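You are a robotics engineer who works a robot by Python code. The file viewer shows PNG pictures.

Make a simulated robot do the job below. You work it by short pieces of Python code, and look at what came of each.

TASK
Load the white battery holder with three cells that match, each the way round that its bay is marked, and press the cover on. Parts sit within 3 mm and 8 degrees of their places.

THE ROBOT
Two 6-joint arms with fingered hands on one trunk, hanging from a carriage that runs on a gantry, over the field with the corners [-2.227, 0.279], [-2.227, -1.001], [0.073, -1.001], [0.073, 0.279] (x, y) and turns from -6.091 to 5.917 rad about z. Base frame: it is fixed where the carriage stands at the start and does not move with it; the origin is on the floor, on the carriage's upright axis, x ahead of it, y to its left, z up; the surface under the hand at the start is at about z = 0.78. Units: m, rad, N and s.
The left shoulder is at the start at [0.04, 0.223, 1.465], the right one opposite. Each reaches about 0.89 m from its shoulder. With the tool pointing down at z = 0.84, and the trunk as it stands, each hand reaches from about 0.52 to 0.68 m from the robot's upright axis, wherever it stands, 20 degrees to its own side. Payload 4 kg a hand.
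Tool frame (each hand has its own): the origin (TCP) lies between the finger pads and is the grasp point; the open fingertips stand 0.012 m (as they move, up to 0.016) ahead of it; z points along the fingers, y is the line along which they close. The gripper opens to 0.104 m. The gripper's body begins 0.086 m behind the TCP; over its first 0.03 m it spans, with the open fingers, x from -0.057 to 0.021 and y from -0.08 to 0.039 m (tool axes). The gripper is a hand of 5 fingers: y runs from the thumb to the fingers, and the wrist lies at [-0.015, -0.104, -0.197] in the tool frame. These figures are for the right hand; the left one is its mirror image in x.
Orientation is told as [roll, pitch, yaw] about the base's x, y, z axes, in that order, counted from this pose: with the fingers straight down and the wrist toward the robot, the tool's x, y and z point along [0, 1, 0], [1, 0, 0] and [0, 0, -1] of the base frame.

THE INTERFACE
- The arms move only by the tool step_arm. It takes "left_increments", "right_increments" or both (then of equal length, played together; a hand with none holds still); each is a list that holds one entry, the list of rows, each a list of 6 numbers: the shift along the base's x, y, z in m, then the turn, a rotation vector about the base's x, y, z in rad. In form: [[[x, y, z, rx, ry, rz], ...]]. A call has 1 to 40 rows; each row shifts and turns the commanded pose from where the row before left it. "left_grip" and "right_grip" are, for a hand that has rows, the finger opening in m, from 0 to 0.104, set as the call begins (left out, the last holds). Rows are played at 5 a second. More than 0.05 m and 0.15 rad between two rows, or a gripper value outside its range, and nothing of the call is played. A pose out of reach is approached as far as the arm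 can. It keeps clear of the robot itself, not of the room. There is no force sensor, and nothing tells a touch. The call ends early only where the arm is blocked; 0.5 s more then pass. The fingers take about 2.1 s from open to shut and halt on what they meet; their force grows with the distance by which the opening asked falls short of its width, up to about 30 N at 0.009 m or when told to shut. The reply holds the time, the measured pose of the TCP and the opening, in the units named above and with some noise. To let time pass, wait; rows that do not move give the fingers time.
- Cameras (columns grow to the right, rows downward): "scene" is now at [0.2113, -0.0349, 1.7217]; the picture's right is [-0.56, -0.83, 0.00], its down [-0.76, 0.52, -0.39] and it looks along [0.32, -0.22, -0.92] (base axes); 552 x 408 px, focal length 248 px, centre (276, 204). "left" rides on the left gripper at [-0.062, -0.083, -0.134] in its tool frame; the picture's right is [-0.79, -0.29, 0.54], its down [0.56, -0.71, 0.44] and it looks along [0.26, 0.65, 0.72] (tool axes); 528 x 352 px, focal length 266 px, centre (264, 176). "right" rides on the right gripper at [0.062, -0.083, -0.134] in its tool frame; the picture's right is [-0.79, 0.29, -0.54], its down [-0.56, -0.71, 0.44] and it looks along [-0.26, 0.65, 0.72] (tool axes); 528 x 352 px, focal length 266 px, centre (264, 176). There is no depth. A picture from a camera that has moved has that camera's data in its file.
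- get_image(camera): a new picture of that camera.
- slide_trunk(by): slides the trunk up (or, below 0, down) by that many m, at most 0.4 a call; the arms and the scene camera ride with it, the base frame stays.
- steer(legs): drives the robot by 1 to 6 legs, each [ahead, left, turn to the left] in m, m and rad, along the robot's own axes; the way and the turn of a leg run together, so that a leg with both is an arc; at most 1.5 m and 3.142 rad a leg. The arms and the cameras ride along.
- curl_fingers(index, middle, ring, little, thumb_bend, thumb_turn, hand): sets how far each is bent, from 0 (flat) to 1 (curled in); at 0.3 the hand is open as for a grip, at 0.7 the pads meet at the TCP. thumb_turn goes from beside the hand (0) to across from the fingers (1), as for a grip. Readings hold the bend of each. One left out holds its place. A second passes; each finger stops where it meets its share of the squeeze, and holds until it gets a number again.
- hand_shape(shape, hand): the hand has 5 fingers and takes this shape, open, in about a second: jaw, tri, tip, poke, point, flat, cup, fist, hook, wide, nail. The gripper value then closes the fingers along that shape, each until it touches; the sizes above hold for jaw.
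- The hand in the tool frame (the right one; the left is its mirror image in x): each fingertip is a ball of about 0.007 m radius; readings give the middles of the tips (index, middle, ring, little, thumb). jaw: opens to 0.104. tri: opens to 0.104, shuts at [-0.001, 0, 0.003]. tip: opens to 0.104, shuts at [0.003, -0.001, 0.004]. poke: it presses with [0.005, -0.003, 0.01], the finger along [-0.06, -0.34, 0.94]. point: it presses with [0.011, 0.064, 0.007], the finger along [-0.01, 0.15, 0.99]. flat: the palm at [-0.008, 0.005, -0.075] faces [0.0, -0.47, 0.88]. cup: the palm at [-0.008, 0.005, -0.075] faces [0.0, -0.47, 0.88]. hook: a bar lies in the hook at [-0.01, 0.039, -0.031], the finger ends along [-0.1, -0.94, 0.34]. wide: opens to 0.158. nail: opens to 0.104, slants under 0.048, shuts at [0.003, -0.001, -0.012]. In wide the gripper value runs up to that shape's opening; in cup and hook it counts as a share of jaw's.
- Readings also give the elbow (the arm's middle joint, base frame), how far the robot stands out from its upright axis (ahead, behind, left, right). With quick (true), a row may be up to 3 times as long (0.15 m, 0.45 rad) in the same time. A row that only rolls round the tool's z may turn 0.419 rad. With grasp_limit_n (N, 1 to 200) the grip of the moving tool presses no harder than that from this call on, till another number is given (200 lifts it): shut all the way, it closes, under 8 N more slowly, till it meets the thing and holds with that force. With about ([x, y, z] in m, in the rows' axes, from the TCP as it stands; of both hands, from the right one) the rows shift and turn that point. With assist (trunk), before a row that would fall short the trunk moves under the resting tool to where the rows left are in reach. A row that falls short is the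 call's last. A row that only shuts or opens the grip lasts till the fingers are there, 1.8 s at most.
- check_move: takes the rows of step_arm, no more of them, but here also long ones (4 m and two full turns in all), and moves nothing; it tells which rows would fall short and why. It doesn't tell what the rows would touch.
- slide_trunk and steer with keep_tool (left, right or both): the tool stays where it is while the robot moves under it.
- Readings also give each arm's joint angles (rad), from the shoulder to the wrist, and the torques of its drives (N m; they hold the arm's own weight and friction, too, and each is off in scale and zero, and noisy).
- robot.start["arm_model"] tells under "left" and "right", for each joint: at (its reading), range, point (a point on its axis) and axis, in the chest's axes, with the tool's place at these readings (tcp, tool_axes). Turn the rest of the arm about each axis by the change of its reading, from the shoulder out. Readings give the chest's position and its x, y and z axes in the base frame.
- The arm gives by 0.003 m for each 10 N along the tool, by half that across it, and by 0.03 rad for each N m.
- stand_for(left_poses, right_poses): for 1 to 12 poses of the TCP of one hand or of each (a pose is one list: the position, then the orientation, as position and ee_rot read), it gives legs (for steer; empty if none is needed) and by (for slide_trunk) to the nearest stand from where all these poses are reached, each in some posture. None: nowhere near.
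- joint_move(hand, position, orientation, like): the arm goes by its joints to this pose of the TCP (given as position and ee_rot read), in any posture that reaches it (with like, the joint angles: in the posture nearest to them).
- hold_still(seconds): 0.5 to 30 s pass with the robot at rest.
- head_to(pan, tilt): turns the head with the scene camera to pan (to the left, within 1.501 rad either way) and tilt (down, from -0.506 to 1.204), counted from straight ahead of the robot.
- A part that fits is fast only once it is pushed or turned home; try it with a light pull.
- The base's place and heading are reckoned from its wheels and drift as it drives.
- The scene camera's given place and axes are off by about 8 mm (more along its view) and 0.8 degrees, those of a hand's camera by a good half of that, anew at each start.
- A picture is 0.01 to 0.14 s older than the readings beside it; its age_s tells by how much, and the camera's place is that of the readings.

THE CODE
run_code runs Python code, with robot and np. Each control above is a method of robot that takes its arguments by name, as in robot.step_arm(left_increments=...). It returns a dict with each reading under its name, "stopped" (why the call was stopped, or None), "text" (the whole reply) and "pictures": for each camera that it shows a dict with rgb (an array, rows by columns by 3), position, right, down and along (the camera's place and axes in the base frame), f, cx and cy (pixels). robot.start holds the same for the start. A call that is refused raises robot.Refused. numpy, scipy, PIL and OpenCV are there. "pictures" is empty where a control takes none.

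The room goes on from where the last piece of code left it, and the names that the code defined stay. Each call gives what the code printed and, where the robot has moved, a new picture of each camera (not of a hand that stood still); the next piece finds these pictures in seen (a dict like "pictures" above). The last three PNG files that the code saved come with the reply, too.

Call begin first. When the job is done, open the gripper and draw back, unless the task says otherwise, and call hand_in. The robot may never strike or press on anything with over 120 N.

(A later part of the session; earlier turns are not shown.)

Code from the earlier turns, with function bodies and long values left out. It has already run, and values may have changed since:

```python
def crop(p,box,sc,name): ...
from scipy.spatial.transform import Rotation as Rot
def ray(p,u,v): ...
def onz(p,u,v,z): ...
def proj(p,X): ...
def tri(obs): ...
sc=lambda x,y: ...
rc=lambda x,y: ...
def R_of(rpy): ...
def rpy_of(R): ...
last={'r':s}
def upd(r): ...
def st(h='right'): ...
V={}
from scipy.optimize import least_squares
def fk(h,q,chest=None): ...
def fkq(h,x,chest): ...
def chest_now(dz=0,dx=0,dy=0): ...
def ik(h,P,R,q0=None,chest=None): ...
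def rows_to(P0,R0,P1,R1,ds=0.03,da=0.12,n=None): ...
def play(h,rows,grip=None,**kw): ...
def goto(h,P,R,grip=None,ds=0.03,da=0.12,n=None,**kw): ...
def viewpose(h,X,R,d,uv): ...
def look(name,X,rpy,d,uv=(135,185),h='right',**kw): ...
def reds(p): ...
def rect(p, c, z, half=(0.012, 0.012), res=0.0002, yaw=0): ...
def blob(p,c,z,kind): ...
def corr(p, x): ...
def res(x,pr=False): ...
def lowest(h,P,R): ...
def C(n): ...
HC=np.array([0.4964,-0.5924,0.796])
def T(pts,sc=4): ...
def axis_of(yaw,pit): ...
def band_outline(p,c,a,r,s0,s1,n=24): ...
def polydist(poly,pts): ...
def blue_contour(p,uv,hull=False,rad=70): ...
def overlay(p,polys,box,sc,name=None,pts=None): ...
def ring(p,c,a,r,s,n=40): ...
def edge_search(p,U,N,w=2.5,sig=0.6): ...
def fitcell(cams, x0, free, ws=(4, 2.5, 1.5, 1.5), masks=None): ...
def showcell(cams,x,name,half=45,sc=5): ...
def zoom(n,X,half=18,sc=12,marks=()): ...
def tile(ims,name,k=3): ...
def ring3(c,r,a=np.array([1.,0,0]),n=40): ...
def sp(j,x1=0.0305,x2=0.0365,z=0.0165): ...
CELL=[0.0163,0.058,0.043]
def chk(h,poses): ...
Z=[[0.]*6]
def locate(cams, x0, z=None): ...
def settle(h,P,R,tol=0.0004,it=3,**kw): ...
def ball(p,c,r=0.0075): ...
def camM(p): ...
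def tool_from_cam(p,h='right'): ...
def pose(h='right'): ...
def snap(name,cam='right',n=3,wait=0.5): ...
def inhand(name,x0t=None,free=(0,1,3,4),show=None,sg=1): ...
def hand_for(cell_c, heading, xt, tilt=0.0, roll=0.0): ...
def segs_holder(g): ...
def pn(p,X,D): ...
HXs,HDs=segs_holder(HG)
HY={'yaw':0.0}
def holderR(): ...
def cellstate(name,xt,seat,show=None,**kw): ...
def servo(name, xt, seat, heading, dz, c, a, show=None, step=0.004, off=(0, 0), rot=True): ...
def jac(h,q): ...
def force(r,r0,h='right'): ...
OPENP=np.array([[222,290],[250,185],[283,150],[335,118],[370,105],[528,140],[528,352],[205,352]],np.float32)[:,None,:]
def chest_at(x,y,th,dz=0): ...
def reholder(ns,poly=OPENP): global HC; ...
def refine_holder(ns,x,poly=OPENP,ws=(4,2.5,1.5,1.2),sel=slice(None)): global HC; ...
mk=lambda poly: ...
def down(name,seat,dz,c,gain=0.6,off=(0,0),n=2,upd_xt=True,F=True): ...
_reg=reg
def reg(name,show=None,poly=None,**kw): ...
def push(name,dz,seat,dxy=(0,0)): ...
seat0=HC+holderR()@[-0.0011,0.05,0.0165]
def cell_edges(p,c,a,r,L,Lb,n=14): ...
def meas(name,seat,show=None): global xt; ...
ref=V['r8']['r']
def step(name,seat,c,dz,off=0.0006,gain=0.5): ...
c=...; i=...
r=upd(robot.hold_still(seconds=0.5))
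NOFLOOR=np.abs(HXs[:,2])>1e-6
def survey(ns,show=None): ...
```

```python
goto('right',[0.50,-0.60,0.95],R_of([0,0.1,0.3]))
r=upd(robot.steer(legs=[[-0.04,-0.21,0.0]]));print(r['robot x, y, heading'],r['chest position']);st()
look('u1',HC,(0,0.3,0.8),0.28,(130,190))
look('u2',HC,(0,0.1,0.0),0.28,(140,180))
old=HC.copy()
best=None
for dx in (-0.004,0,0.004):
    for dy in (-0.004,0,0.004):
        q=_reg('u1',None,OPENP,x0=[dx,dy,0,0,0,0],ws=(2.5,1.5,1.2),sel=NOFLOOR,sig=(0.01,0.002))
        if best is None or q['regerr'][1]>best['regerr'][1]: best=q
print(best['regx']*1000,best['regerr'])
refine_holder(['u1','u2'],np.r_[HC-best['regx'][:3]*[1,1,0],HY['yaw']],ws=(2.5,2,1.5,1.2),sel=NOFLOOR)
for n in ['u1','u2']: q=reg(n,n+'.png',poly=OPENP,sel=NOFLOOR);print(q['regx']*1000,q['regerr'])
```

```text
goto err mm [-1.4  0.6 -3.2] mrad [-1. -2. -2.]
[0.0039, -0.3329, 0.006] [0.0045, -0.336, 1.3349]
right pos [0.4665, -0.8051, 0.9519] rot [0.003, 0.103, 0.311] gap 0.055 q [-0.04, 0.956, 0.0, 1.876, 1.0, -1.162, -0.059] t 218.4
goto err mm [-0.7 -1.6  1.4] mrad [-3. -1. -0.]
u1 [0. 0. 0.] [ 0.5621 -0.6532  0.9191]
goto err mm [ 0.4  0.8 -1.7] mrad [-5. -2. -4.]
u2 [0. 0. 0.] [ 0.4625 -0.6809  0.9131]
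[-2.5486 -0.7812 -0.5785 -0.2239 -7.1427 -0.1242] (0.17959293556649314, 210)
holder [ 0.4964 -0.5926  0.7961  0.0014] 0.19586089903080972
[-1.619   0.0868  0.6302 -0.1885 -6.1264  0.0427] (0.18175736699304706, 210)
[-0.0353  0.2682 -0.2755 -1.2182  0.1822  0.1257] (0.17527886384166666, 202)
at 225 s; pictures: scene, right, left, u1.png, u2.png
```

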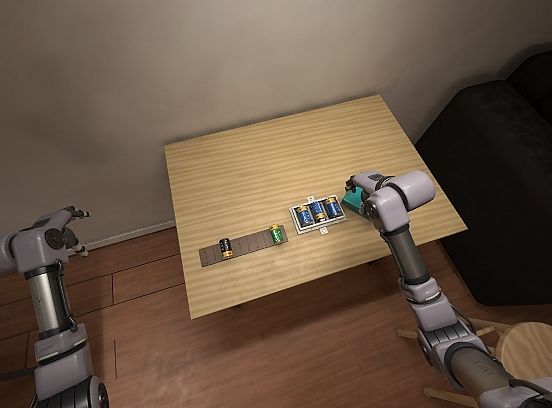

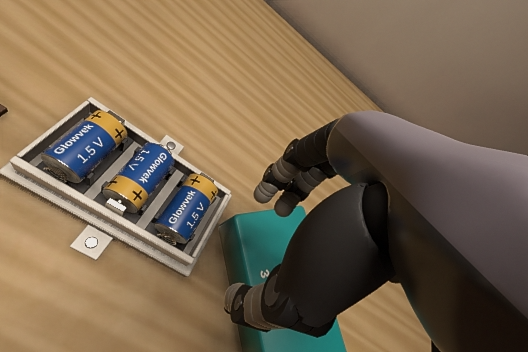

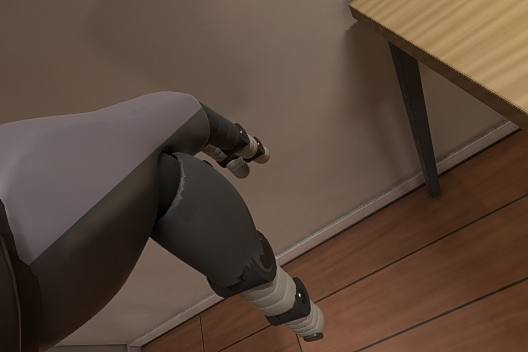

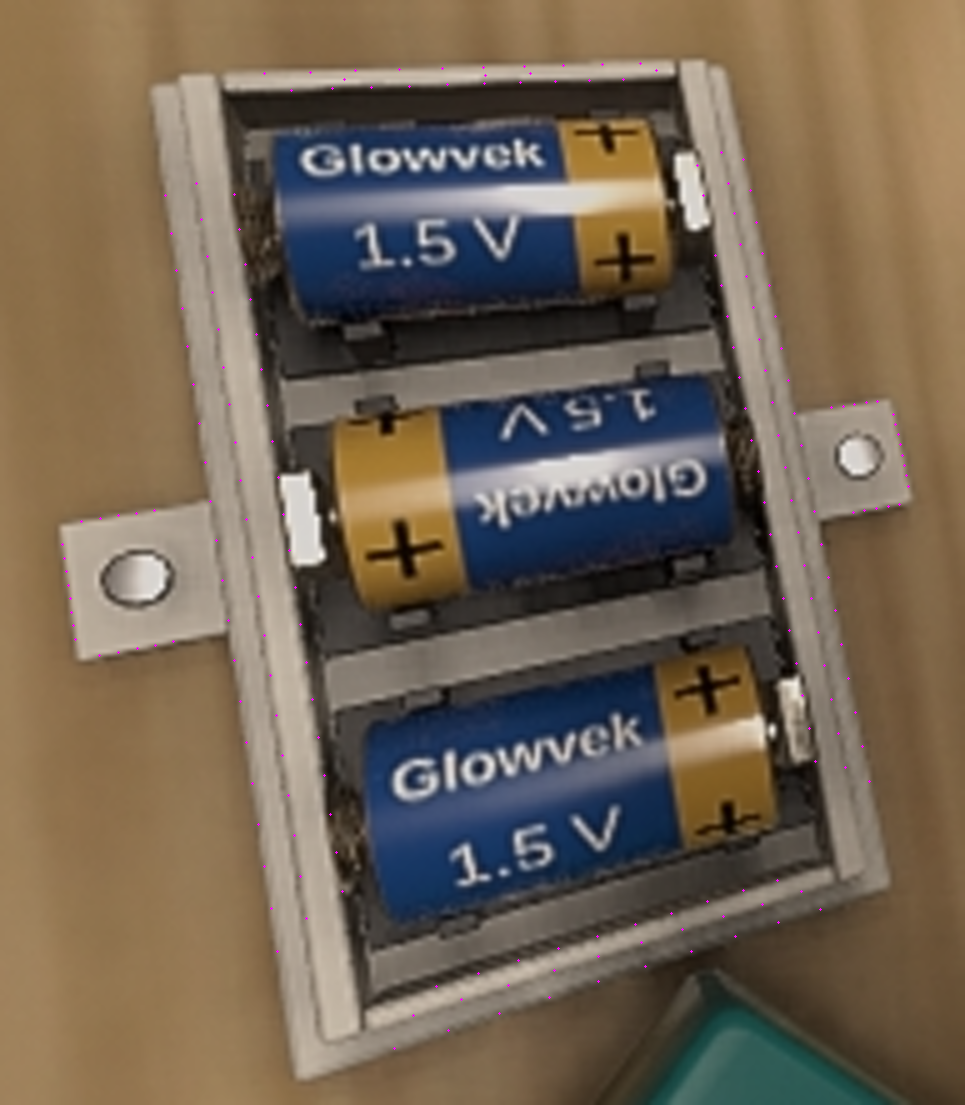

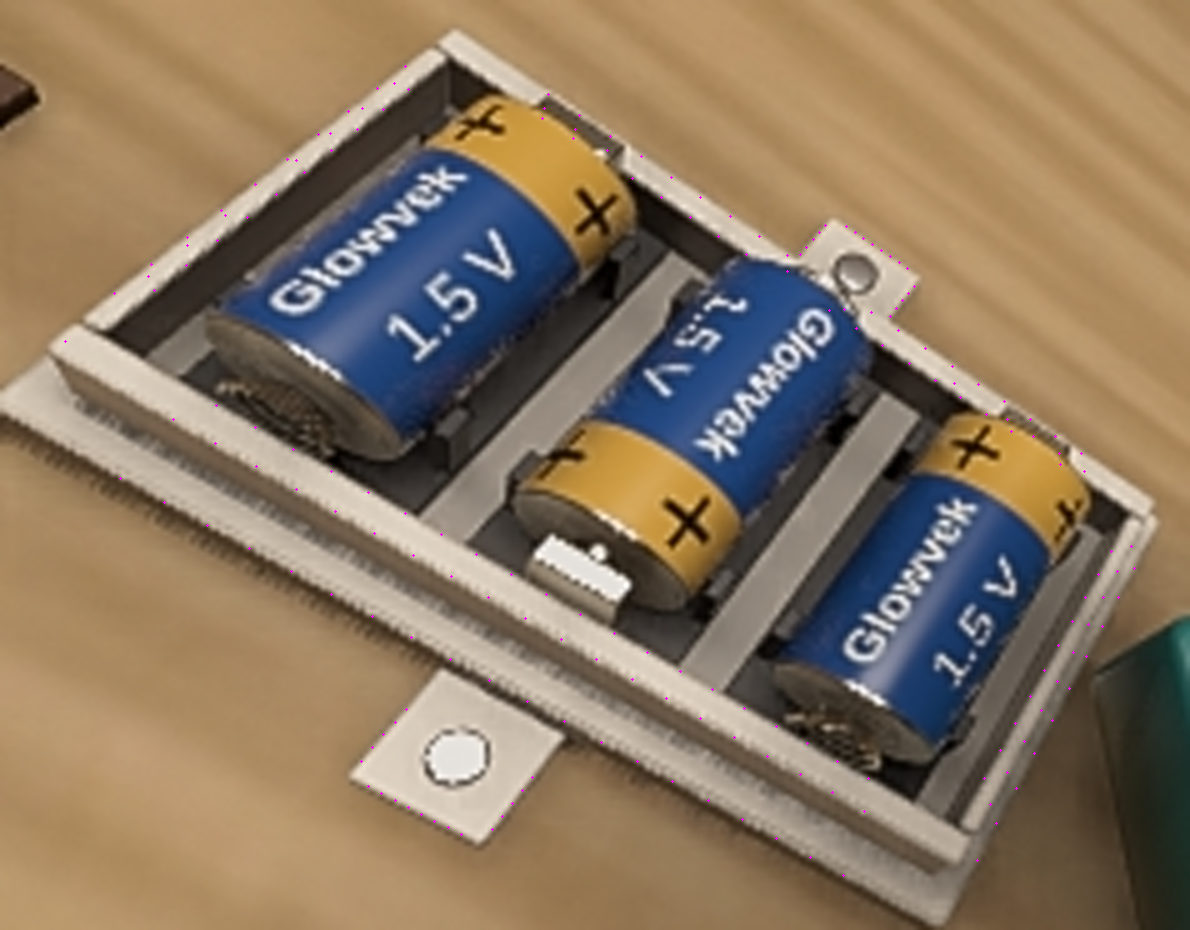

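```python
goto('right',[0.50,-0.6426,0.90],R_of([0,0,0]))
r=upd(robot.hand_shape(shape='poke',hand='right'));r=upd(robot.hold_still(seconds=1.0))
print(np.array(r['right_fingertips'])*1000,r['right_bend'])
TIP=np.array(r['right_fingertips'])[0]
def over(j,dx,h,R=R_of([0,0,0])):
    X=HC+holderR()@[dx,0.05-0.05*j,0.033+0.007+h];return X-R@TIP,R
goto('right',*over(2,0.012,0.012),ds=0.015)
p=snap('k0');q=reg('k0',poly=OPENP,sel=NOFLOOR);print((q['regx']*1000).round(1),q['regerr'],(q['P']+q['R']@TIP-HC)*1000,(p['P']+p['R']@TIP-HC)*1000)
```

```text
goto err mm [-0.3 -1.4 -3.2] mrad [ 8. -2.  3.]
[[  5.3  -0.7   2.5]
 [ -9.9  -3.1 -47.5]
 [-26.5  -6.7 -55.5]
 [-42.3  -9.9 -61.5]
 [  5.6  -3.1 -41.2]] [0.71, 0.93, 0.95, 0.96, 1.0, 1.0]
goto err mm [-0.   0.1  1.9] mrad [-5.  1.  2.]
[  0.9   4.6  -0.3 -23.8  -0.1  -2.8] (0.24030097687031043, 143) [ 12.4719 -48.9863  51.1274] [ 11.7255 -50.0602  50.0304]
at 230 s; pictures: scene, right
```

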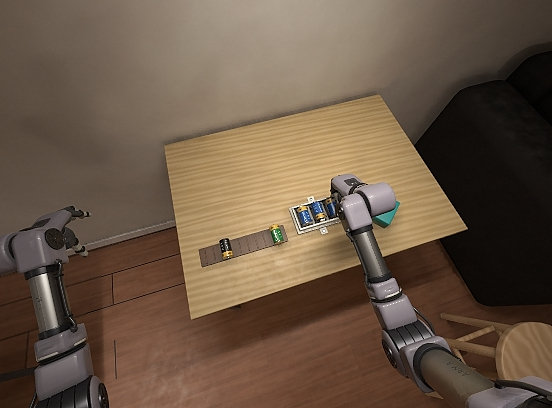

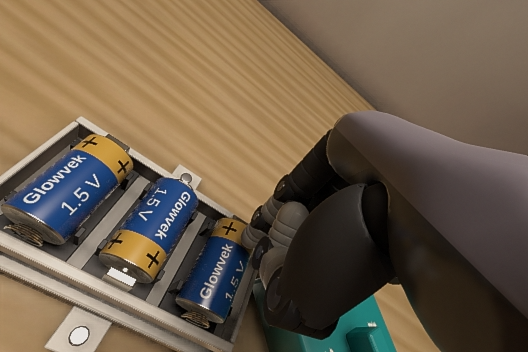

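```python
def press(Fmax=16,n=14,dz=0.002,first=0.006):
    play('right',[[0,0,-first/2,0,0,0]]*2);ref=upd(robot.hold_still(seconds=0.5))
    for i in range(n):
        play('right',[[0,0,-dz,0,0,0]]);r=upd(robot.hold_still(seconds=0.5));F=force(r,ref);P,R=pose();t=np.array(r['right_fingertips'])[0]
        print('  tip',((P+R@t-HC)*1000).round(1),'F',F.round(1))
        if F[2]>Fmax: break
    return F
press(first=0.004)
play('right',[[0,0,0.007,0,0,0]]*4)
```

```text
tip [ 11.5 -52.   44.4] F [-0.3 -0.3  0.5]
  tip [ 12.6 -51.5  41.7] F [-0.1  0.3  2.2]
  tip [ 13.5 -51.8  39.6] F [-0.9  1.   5.1]
  tip [ 13.1 -51.7  39.6] F [-1.9  0.6  8.4]
  tip [ 12.3 -52.1  39.5] F [-2.6 -0.  11.7]
  tip [ 12.4 -53.1  39. ] F [-4.7  0.  16.3]
at 239 s; pictures: scene, right
```

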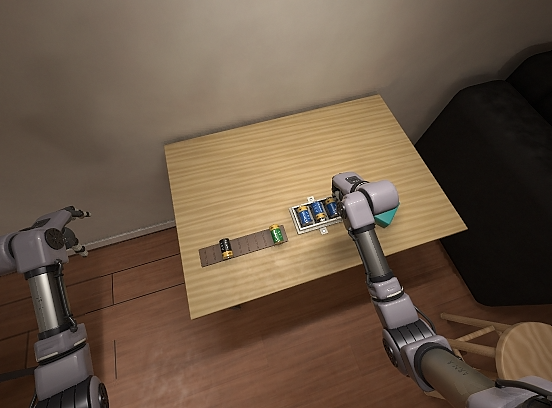

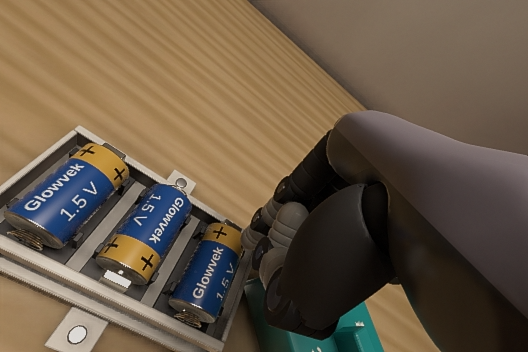

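```python
for j,dx in [(1,-0.006),(0,0.004)]:
    goto('right',*over(j,dx,0.02),ds=0.02)
    P,R=over(j,dx,0.008);goto('right',P+[0,0.0007,0],R,ds=0.006)
    print(j);press(first=0.004,Fmax=14)
    play('right',[[0,0,0.007,0,0,0]]*4)
play('right',[[0,0,0.02,0,0,0]]*2)
r=upd(robot.hand_shape(shape='tri',hand='right'))
look('m8',HC,(0,0.45,0.8),0.27,(130,190),grip=0.055)
look('m9',HC,(0,-0.2,0.0),0.28,(140,180))
out=survey(['m8','m9'],'a.png')
```

```text
goto err mm [-0.4 -2.   1.1] mrad [-1.  1. -6.]
goto err mm [ 0.9 -0.5 -0.6] mrad [-5. -0.  4.]
1
  tip [-6.8 -2.8 42.4] F [ 0.5 -0.1 -0.8]
  tip [-7.2 -2.8 40.1] F [ 0.3  0.1 -0.1]
  tip [-7.5 -0.2 39.4] F [ 0.1 -0.   3.7]
  tip [-4.7 -3.2 41.9] F [-1.4 -0.2  8.9]
  tip [-7.2 -1.5 40. ] F [-2.6  0.5 11.7]
  tip [-7.5 -1.5 40.1] F [-5.1  0.7 17.3]
goto err mm [-1.9 -2.   1.1] mrad [ 6. -1. -7.]
goto err mm [ 0.6  1.7 -0.9] mrad [-3.  2.  3.]
0
  tip [ 4.8 49.1 41.3] F [-0.6  0.2  0.9]
  tip [ 5.8 48.6 41. ] F [-0.7  0.3  1.7]
  tip [ 4.7 48.6 41.3] F [-0.6  0.7  4.5]
  tip [ 3.6 49.2 39.2] F [-2.8  1.  10. ]
  tip [ 3.2 49.3 40.4] F [-3.9  2.9 13.3]
  tip [ 3.5 50.  40.2] F [-6.2  3.8 19.4]
goto err mm [ 0.4  1.8 -0.6] mrad [-6. -1.  1.]
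m8 [0. 0. 0.] [ 0.5748 -0.6385  0.9084]
goto err mm [-0.5 -1.4  2. ] mrad [ 5. -3.  0.]
m9 [0. 0. 0.] [ 0.4297 -0.68    0.8992]
[(0.16235838183861306, 215), (0.15369604860126607, 181)]
0 [-0.2 -0.3  0.1] [-0.018 -0.023] 0.27
1 [ 0.   0.4 -0.6] [3.141 0.019] 0.2
2 [ 0.1 -0.2 -0.9] [-0.008  0.007] 0.19
at 269 s; pictures: scene, right, a.png
```

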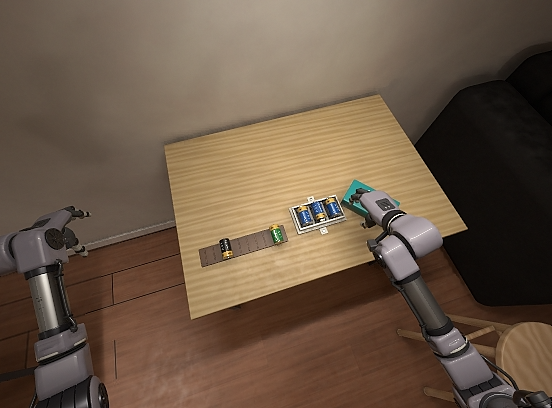

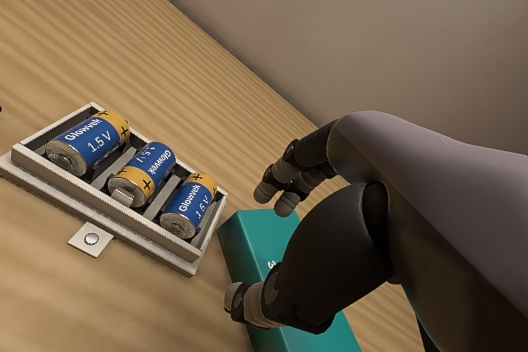

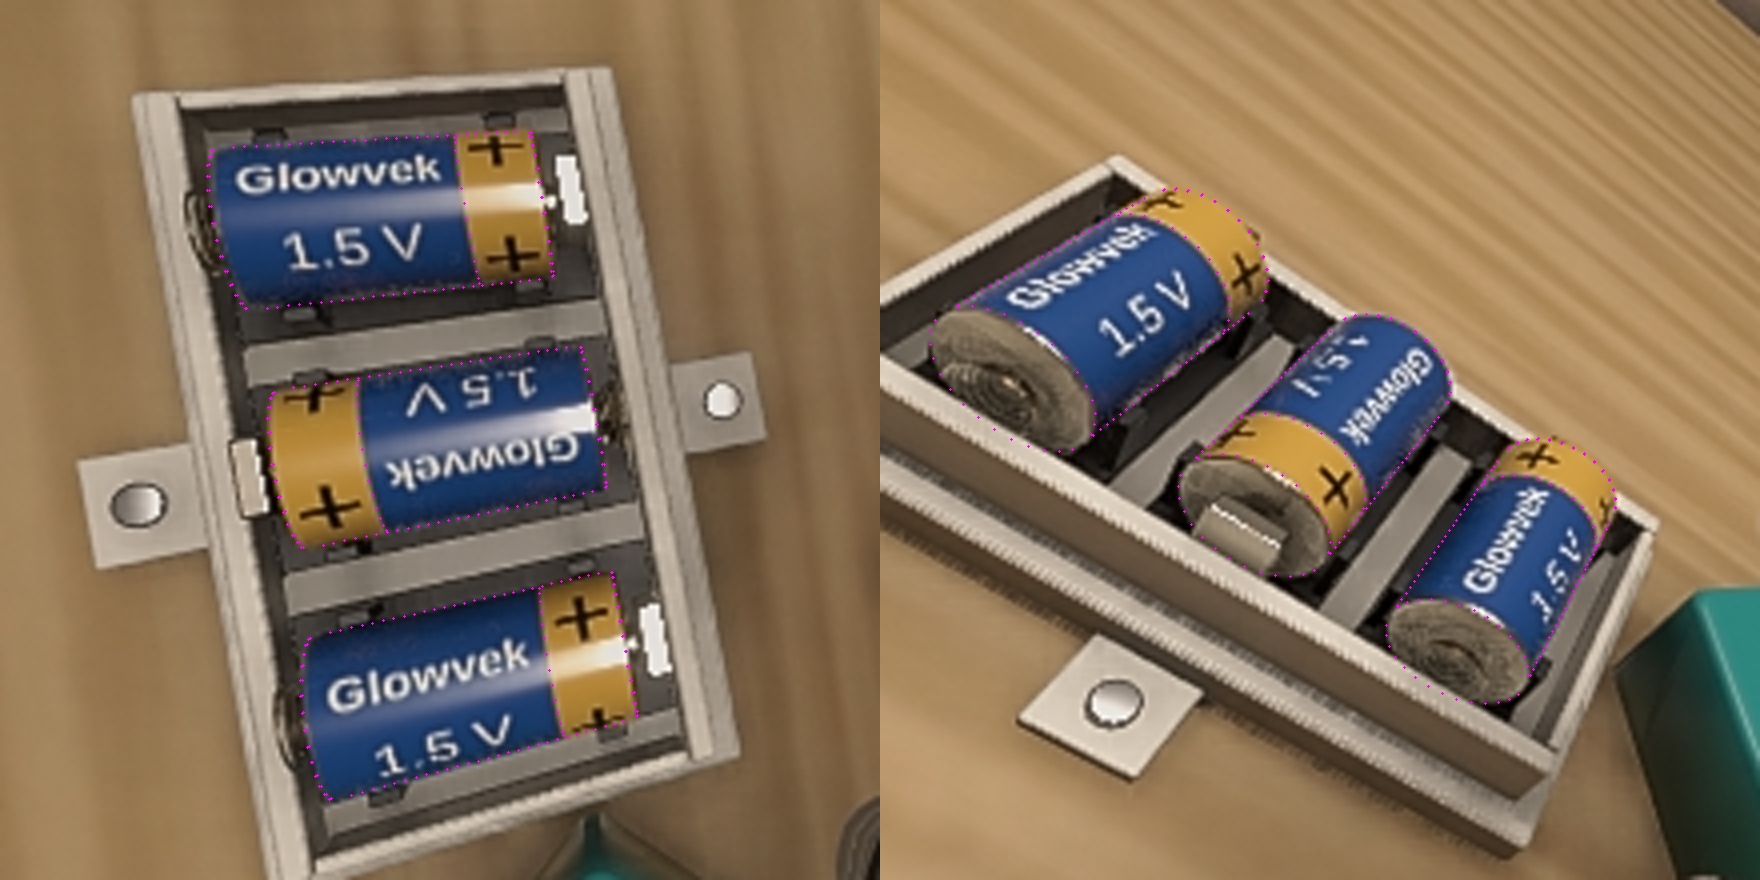

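```python
goto('right',[0.48,-0.56,0.90],R_of([0,0,0.1]))
r=upd(robot.hand_shape(shape='poke',hand='right'));r=upd(robot.hold_still(seconds=0.5))
goto('right',*over(0,-0.016,0.02),ds=0.02)
P,R=over(0,-0.016,0.008);goto('right',P+[0,0.0007,0],R,ds=0.006)
press(first=0.004,Fmax=12)
play('right',[[0,0,0.007,0,0,0]]*4+[[0,0,0.02,0,0,0]]*2)
r=upd(robot.hand_shape(shape='tri',hand='right'))
look('m10',HC,(0,0.45,0.8),0.27,(130,190),grip=0.055)
look('m11',HC,(0,-0.2,0.0),0.28,(140,180))
out=survey(['m10','m11'])
goto('right',[0.45,-0.76,0.95],R_of([0,0,0]))
K0=np.array([0.475,-0.775,0.823])
look('k4',K0,(0,-0.15,-0.5),0.30,(135,170))
look('k5',K0,(0,0.35,0.2),0.28,(135,170))
look('k6',K0,(0,0.0,0.9),0.30,(135,170))
tile([overlay(V[n],[],np.array([0,40,270,310]),3) for n in ['k4','k5','k6']],'a.png',2)
```

```text
goto err mm [ 1.   2.3 -1.1] mrad [-5. -4. -1.]
goto err mm [-0.9  0.9 -4.4] mrad [-1. -1. -4.]
goto err mm [ 1.8 -0.8 -1.3] mrad [-1. -2. -5.]
  tip [-17.1  51.6  42.9] F [ 0.2  0.1 -0.4]
  tip [-17.1  50.   40.9] F [-0.5  0.3  0.7]
  tip [-17.4  51.6  39. ] F [-0.4  0.3  1.4]
  tip [-15.   51.   39.3] F [-2.5  4.   9.8]
  tip [-14.9  50.5  40. ] F [-3.5  3.2 12.3]
goto err mm [ 1.6 -0.3 -0.2] mrad [-4. -2.  7.]
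m10 [0. 0. 0.] [ 0.5748 -0.6385  0.9084]
goto err mm [-1.   1.7 -0.8] mrad [ 3.  4. -6.]
m11 [0. 0. 0.] [ 0.4297 -0.68    0.8992]
[(0.17529108450754072, 215), (0.18179772449094134, 186)]
0 [ 0.1 -0.  -0.5] [-0.024  0.007] 0.25
1 [ 0.   0.3 -0.7] [3.143 0.011] 0.26
2 [ 0.  -0.2 -0.8] [-0.007  0.007] 0.23
goto err mm [ 0.3 -1.  -0.1] mrad [-1. -5.  4.]
goto err mm [-43.7 -31.4  -5.2] mrad [ -18.  -66. -239.]
k4 [0. 0. 0.] [ 0.3599 -0.8246  0.9411]
goto err mm [ 2.  -3.3  3.3] mrad [-6. -2. -5.]
k5 [0. 0. 0.] [ 0.486 -0.871  0.944]
goto err mm [-0.3  0.6 -0.9] mrad [ 1. -1. -1.]
k6 [0. 0. 0.] [ 0.5158 -0.8824  0.9513]
at 298 s; pictures: scene, right, a.png
```

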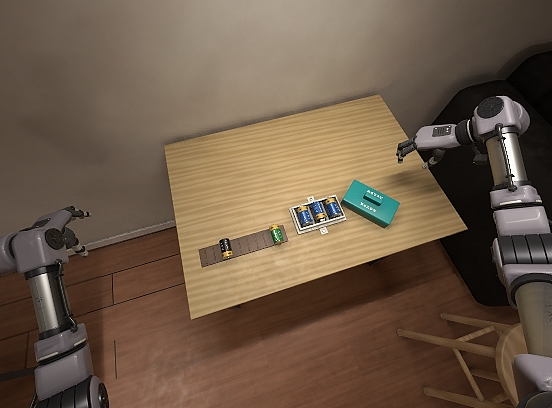

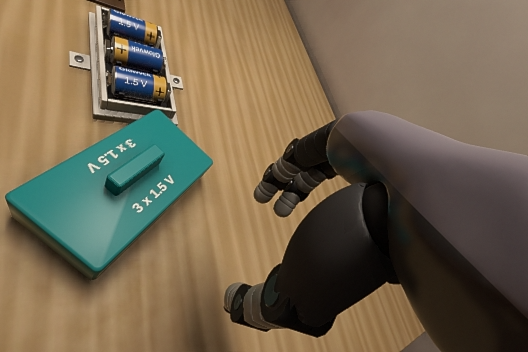

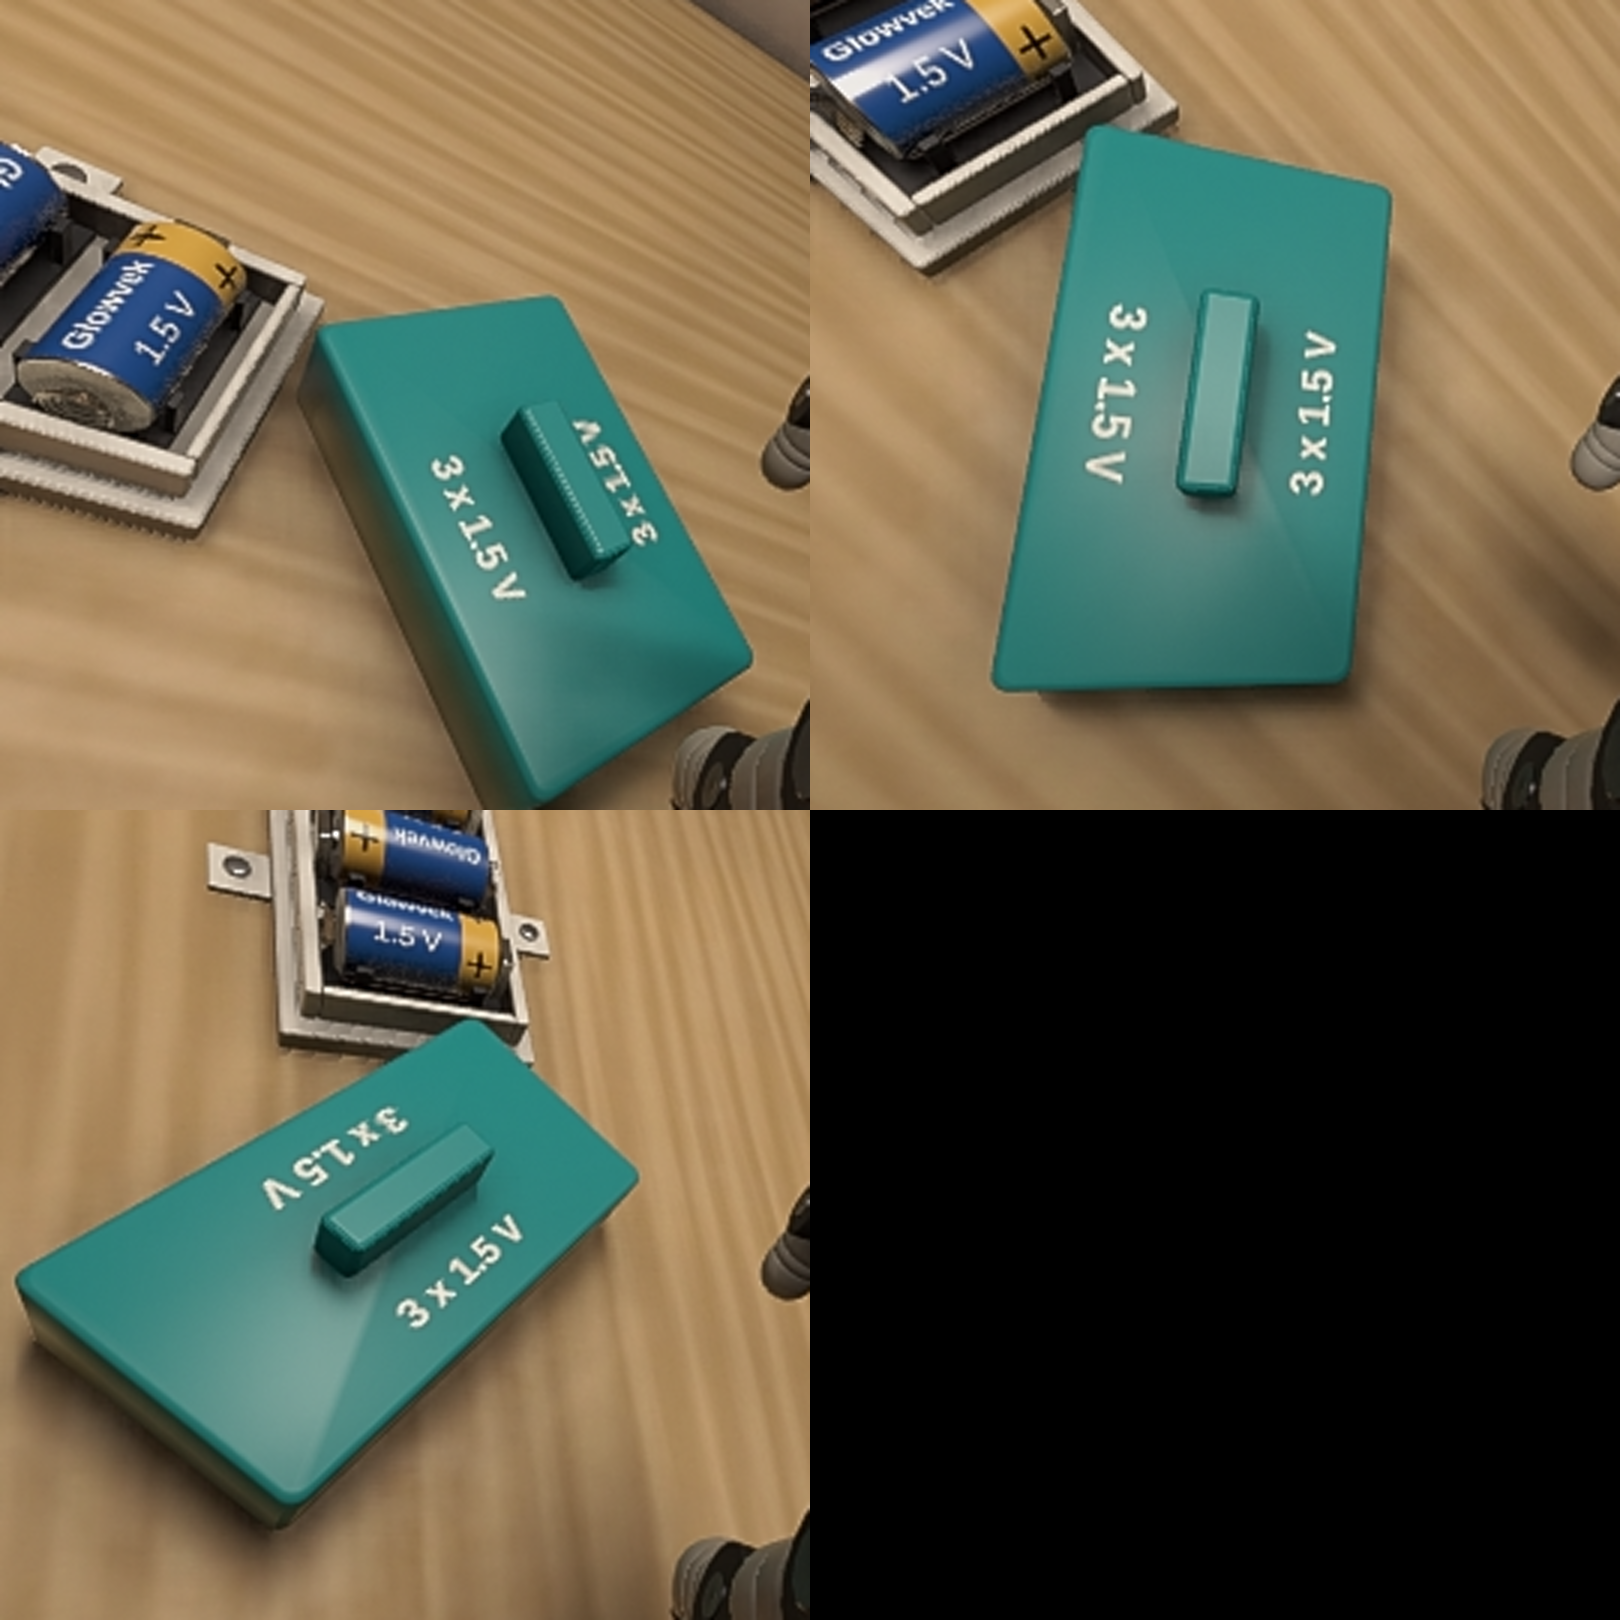

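```python
def cover_edges(p,T,dims,n=14,vis=None):
    # T=(c,R): centre of the top face; axes x short, y long, z up
    c,R=T;hx,hy,H,rr=dims;cam=R.T@(np.array(p['position'])-c)
    if vis is None: vis={(k,sg):sg*cam[k]>(hx,hy)[k]+0.004 for k in(0,1) for sg in(1,-1)}
    X=[];D=[];hs=(hx,hy);E=np.eye(3)
    for k in(0,1):
        o=1-k;m=n*2 if k==0 else n;t=np.linspace(-1,1,m)*(hs[o]-0.007)
        for sg in(1,-1):
            if vis[(k,sg)]: base=E[k]*sg*hs[k]-E[2]*H
            else:
                ax=E[k]*sg*(hs[k]-rr)-E[2]*rr;v=cam-ax;v[o]=0;v/=np.linalg.norm(v);nn=np.cross(v,E[o]);nn*=np.sign(nn@(E[k]*sg+E[2]));base=ax+rr*nn
            X+=[base+E[o]*tt for tt in t];D+=[E[o]]*m
    for sx in(1,-1):
        for sy in(1,-1):
            if vis[(0,sx)]!=vis[(1,sy)]:
                ax=np.array([sx*(hx-rr),sy*(hy-rr),0]);v=cam-ax;v[2]=0;v/=np.linalg.norm(v);nn=np.cross(v,E[2]);nn*=np.sign(nn@[sx,sy,0])
                for z in np.linspace(-0.006,-H+0.003,6): X.append(ax+rr*nn+[0,0,z]);D.append(E[2])
    return np.array(X)@R.T+c,np.array(D)@R.T,vis
def TT(x): return np.array(x[:3]),Rot.from_rotvec([x[3],x[4],0]).as_matrix()@Rot.from_euler('z',x[5]).as_matrix()
def fitcover(cams,x0,free,polys,ws=(4,2.5,1.5,1.2),prior=0.05):
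    x=np.array(x0,float);free=list(free);scl=np.array([.001]*3+[.02]*3+[.001]*4)
    for w in ws:
        T_=[]
        for p,poly in zip(cams,polys):
            X,D,vis=cover_edges(p,TT(x),x[6:]);U,N=pn(p,X,D);Q,ok=edge_search(p,U,N,w)
            if poly is not None: ok&=mk(poly)(U)
            T_.append((p,Q,N,ok,vis))
        def f(y):
            z=x.copy();z[free]=y
            return np.concatenate([((proj(p,cover_edges(p,TT(z),z[6:],vis=vis)[0])-Q)*N).sum(1)[ok] for p,Q,N,ok,vis in T_]+[(y-np.array(x0)[free])/scl[free]*prior])
        o=least_squares(f,x[free],x_scale=scl[free],loss='cauchy',f_scale=0.5);x[free]=o.x
    return x,float(np.median(np.abs(o.fun))),sum(t[3].sum() for t in T_)
ns=['k1','k2','k3','k4','k5','k6']
cams=[C(n) for n in ns]
xc,e,_=fitcover(cams,[0.4757,-0.7748,0.823,0,0,-0.865,0.0465,0.085,0.042,0.003],[0,1,2,5,6,7,8],[OPENP]*6);print(xc,e)
tile([overlay(p,[],np.array([0,40,270,330]),2,pts=proj(p,cover_edges(p,TT(xc),xc[6:])[0])) for p in cams],'a.png')
ims=[rect(p,xc[:2],xc[2],(0.055,0.095),0.0003,yaw=xc[5])[0].clip(0,255).astype(np.uint8) for p in cams]
tile(ims,'b.png',2)
```

```text
[ 0.4761 -0.7742  0.8237  0.      0.     -0.8678  0.0473  0.0853  0.045
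  0.003 ] 0.13723175909958196
at 298 s; pictures: a.png, b.png
```

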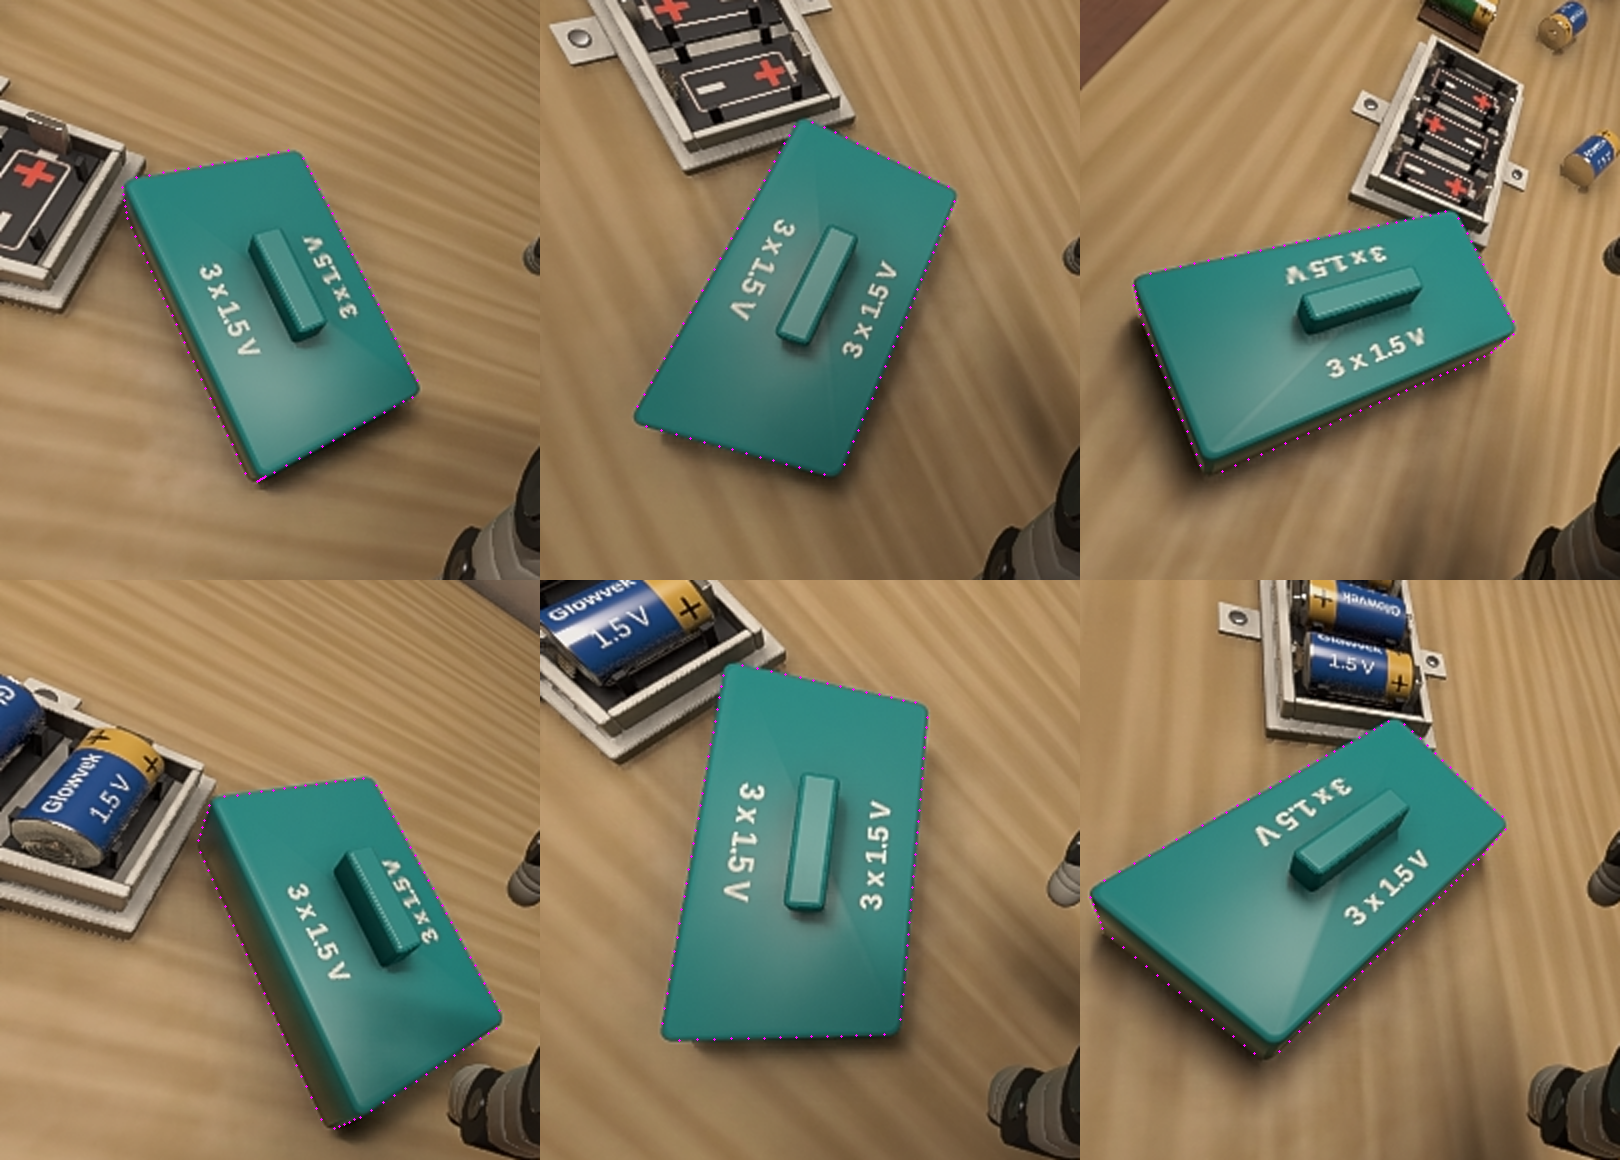

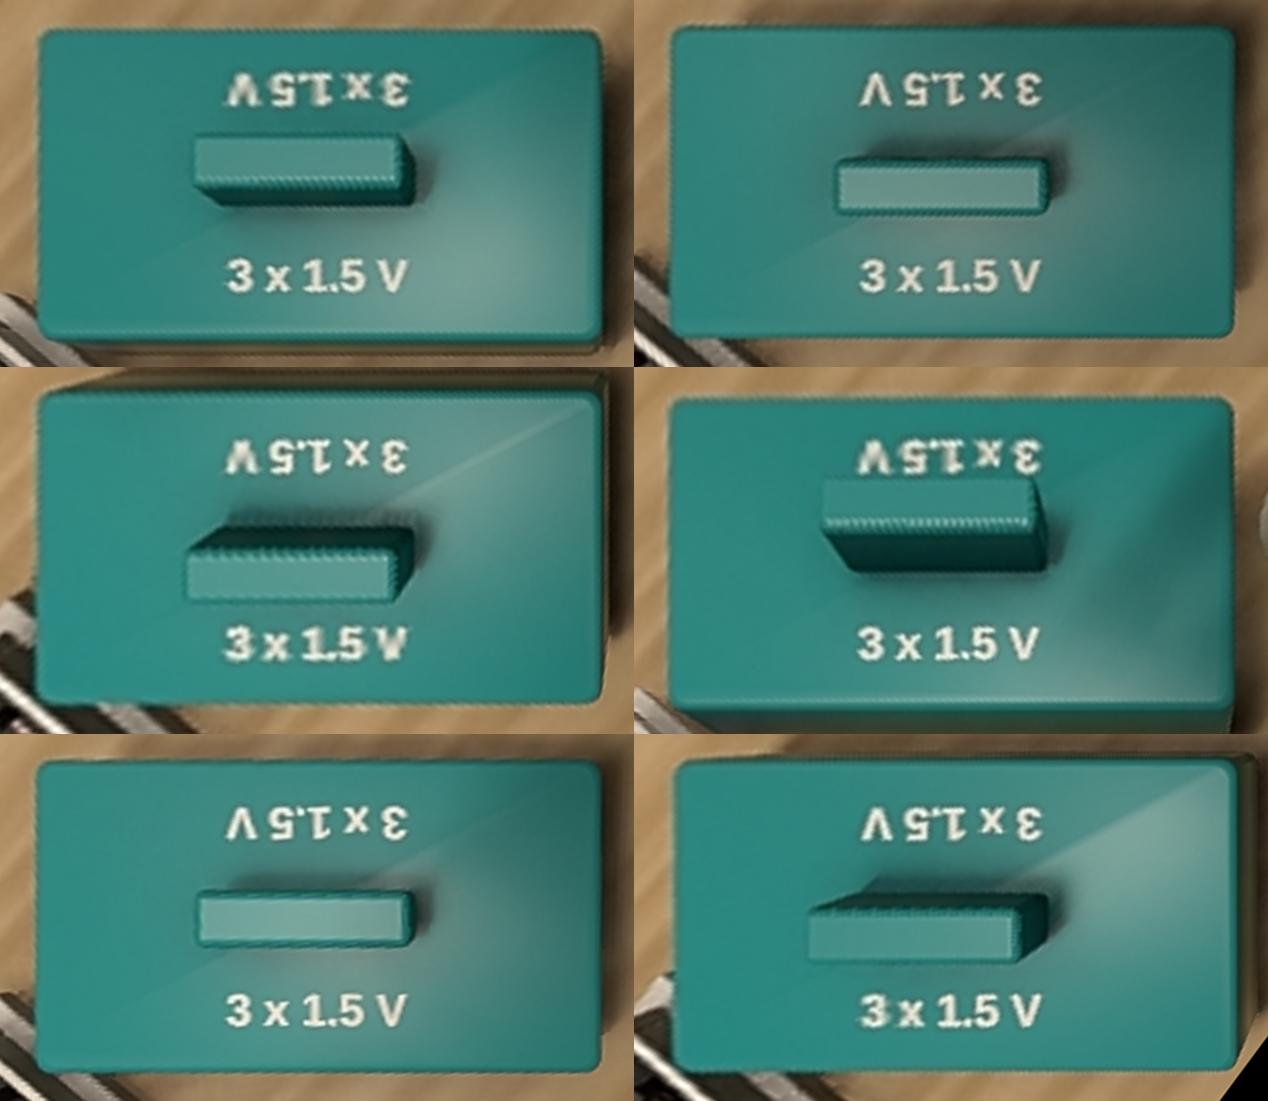

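```python
Rg=R_of([0,0,xc[5]]);Pg=np.r_[xc[:2],0.8385]+Rg@[0.001,0,0]
chk('right',[([0.49,-0.78,0.93],R_of([0,0,0])),(Pg+[0,0,0.04],Rg),(Pg,Rg),(Pg+[0,0,0.06],Rg),(np.r_[HC[:2],0.90],R_of([0,0,0])),(np.r_[HC[:2],0.845],R_of([0,0,0]))])
goto('right',[0.49,-0.78,0.93],R_of([0,0,0]),grip=0.045)
goto('right',Pg+[0,0,0.035],Rg,ds=0.02)
p=snap('gc');st()
x,e,n_=fitcover([C('gc')],xc,[0,1,5],[OPENP]);print(x,e,n_)
overlay(p,[],np.array([60,60,400,352]),3,'a.png',pts=proj(C('gc'),cover_edges(C('gc'),TT(x),x[6:])[0]));
```

```text
every row is in reach
right fingertips at the last pose, as now bent (base frame): [[0.531, -0.583, 0.841], [0.531, -0.602, 0.841], [0.489, -0.618, 0.9], [0.486, -0.634, 0.907], [0.46, -0.592, 0.842]]
goto err mm [ 2.2  1.4 -0.9] mrad [-0.  2.  1.]
goto err mm [ 0.9 -1.3  1.8] mrad [1. 5. 0.]
right pos [0.4778, -0.7698, 0.872] rot [0.003, -0.003, -0.867] gap 0.0457 q [0.045, 0.279, 0.0, 1.73, -0.225, -1.363, 0.922] t 302.7
[ 0.4749 -0.7752  0.8237  0.      0.     -0.8667  0.0473  0.0853  0.045
  0.003 ] 0.08236404769108166 51
at 303 s; pictures: scene, right, a.png
```

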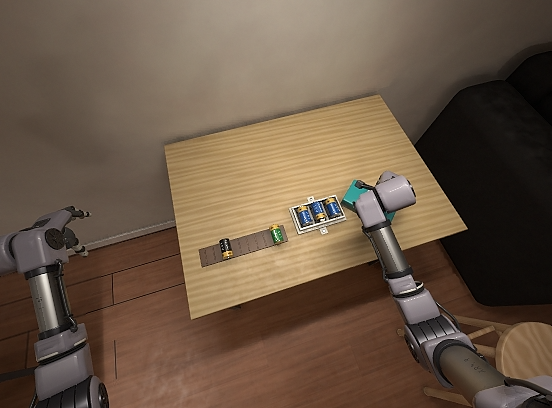

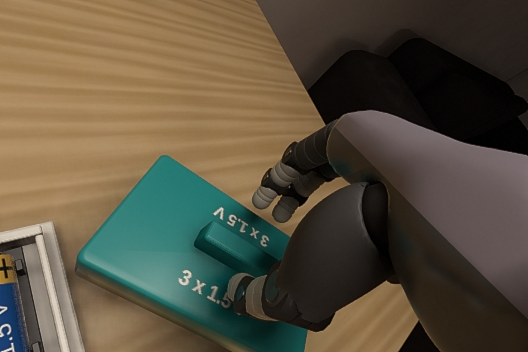

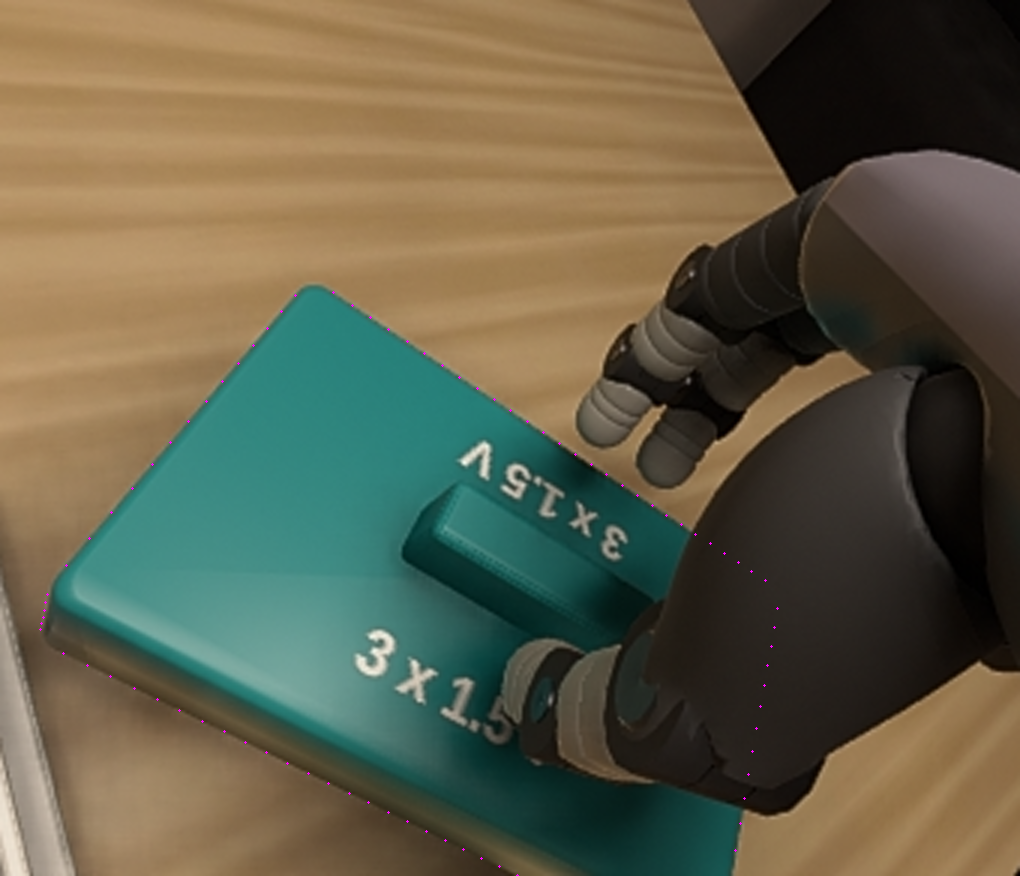

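```python
Pg=np.r_[0.4753,-0.7749,0.8385]+Rg@[0.001,0,0]
goto('right',Pg+[0,0,0.012],Rg,ds=0.01)
goto('right',Pg,Rg,ds=0.005)
def toolcam(name):
    p=C(name);P,R=p['P'],p['R'];q=dict(p);F=np.array([[0,1,0],[1,0,0],[0,0,-1.]])  # tool frame re-labelled: x ahead, y left, z up
    q['position']=F@R.T@(p['position']-P)
    for k in['right','down','along']: q[k]=F@R.T@p[k]
    return q
p=snap('gc2');q=toolcam('gc2')
xh,e,n_=fitcover([q],np.r_[0,-0.001,0.8237-p['P'][2],0,0,0,xc[6:]],[0,1,5],[OPENP]);print(xh[:6],e,n_)
r=play('right',Z,grip=0.026)
r=play('right',Z,grip=0.0,grasp_limit_n=20)
r=upd(robot.hold_still(seconds=1.0))
print(r['right_finger_gap'],(np.array(r['right_fingertips'])[[0,1,4]]*1000).ravel())
p=snap('gc3');q=toolcam('gc3')
xh,e,n_=fitcover([q],xh,[0,1,2,3,4,5],[OPENP],prior=0.3);print(xh[:6],e,n_)
overlay(p,[],np.array([40,60,400,352]),3,'a.png',pts=proj(q,cover_edges(q,TT(xh),xh[6:])[0]));
```

```text
goto err mm [-2.2  1.2 -0.5] mrad [-3. -5. -1.]
goto err mm [-0.6 -0.3 -0. ] mrad [-2. -3. -2.]
[ 0.001  -0.0011 -0.0148  0.      0.     -0.0015] 0.19235158503985073 47
0.0106 [  7.2  12.9   4.   -9.8  11.9   4.2   0.1 -13.2   3.4]
[ 0.0008 -0.0014 -0.0134 -0.006   0.0301 -0.0141] 0.14046910424381406 47
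at 310 s; pictures: scene, right, a.png
```

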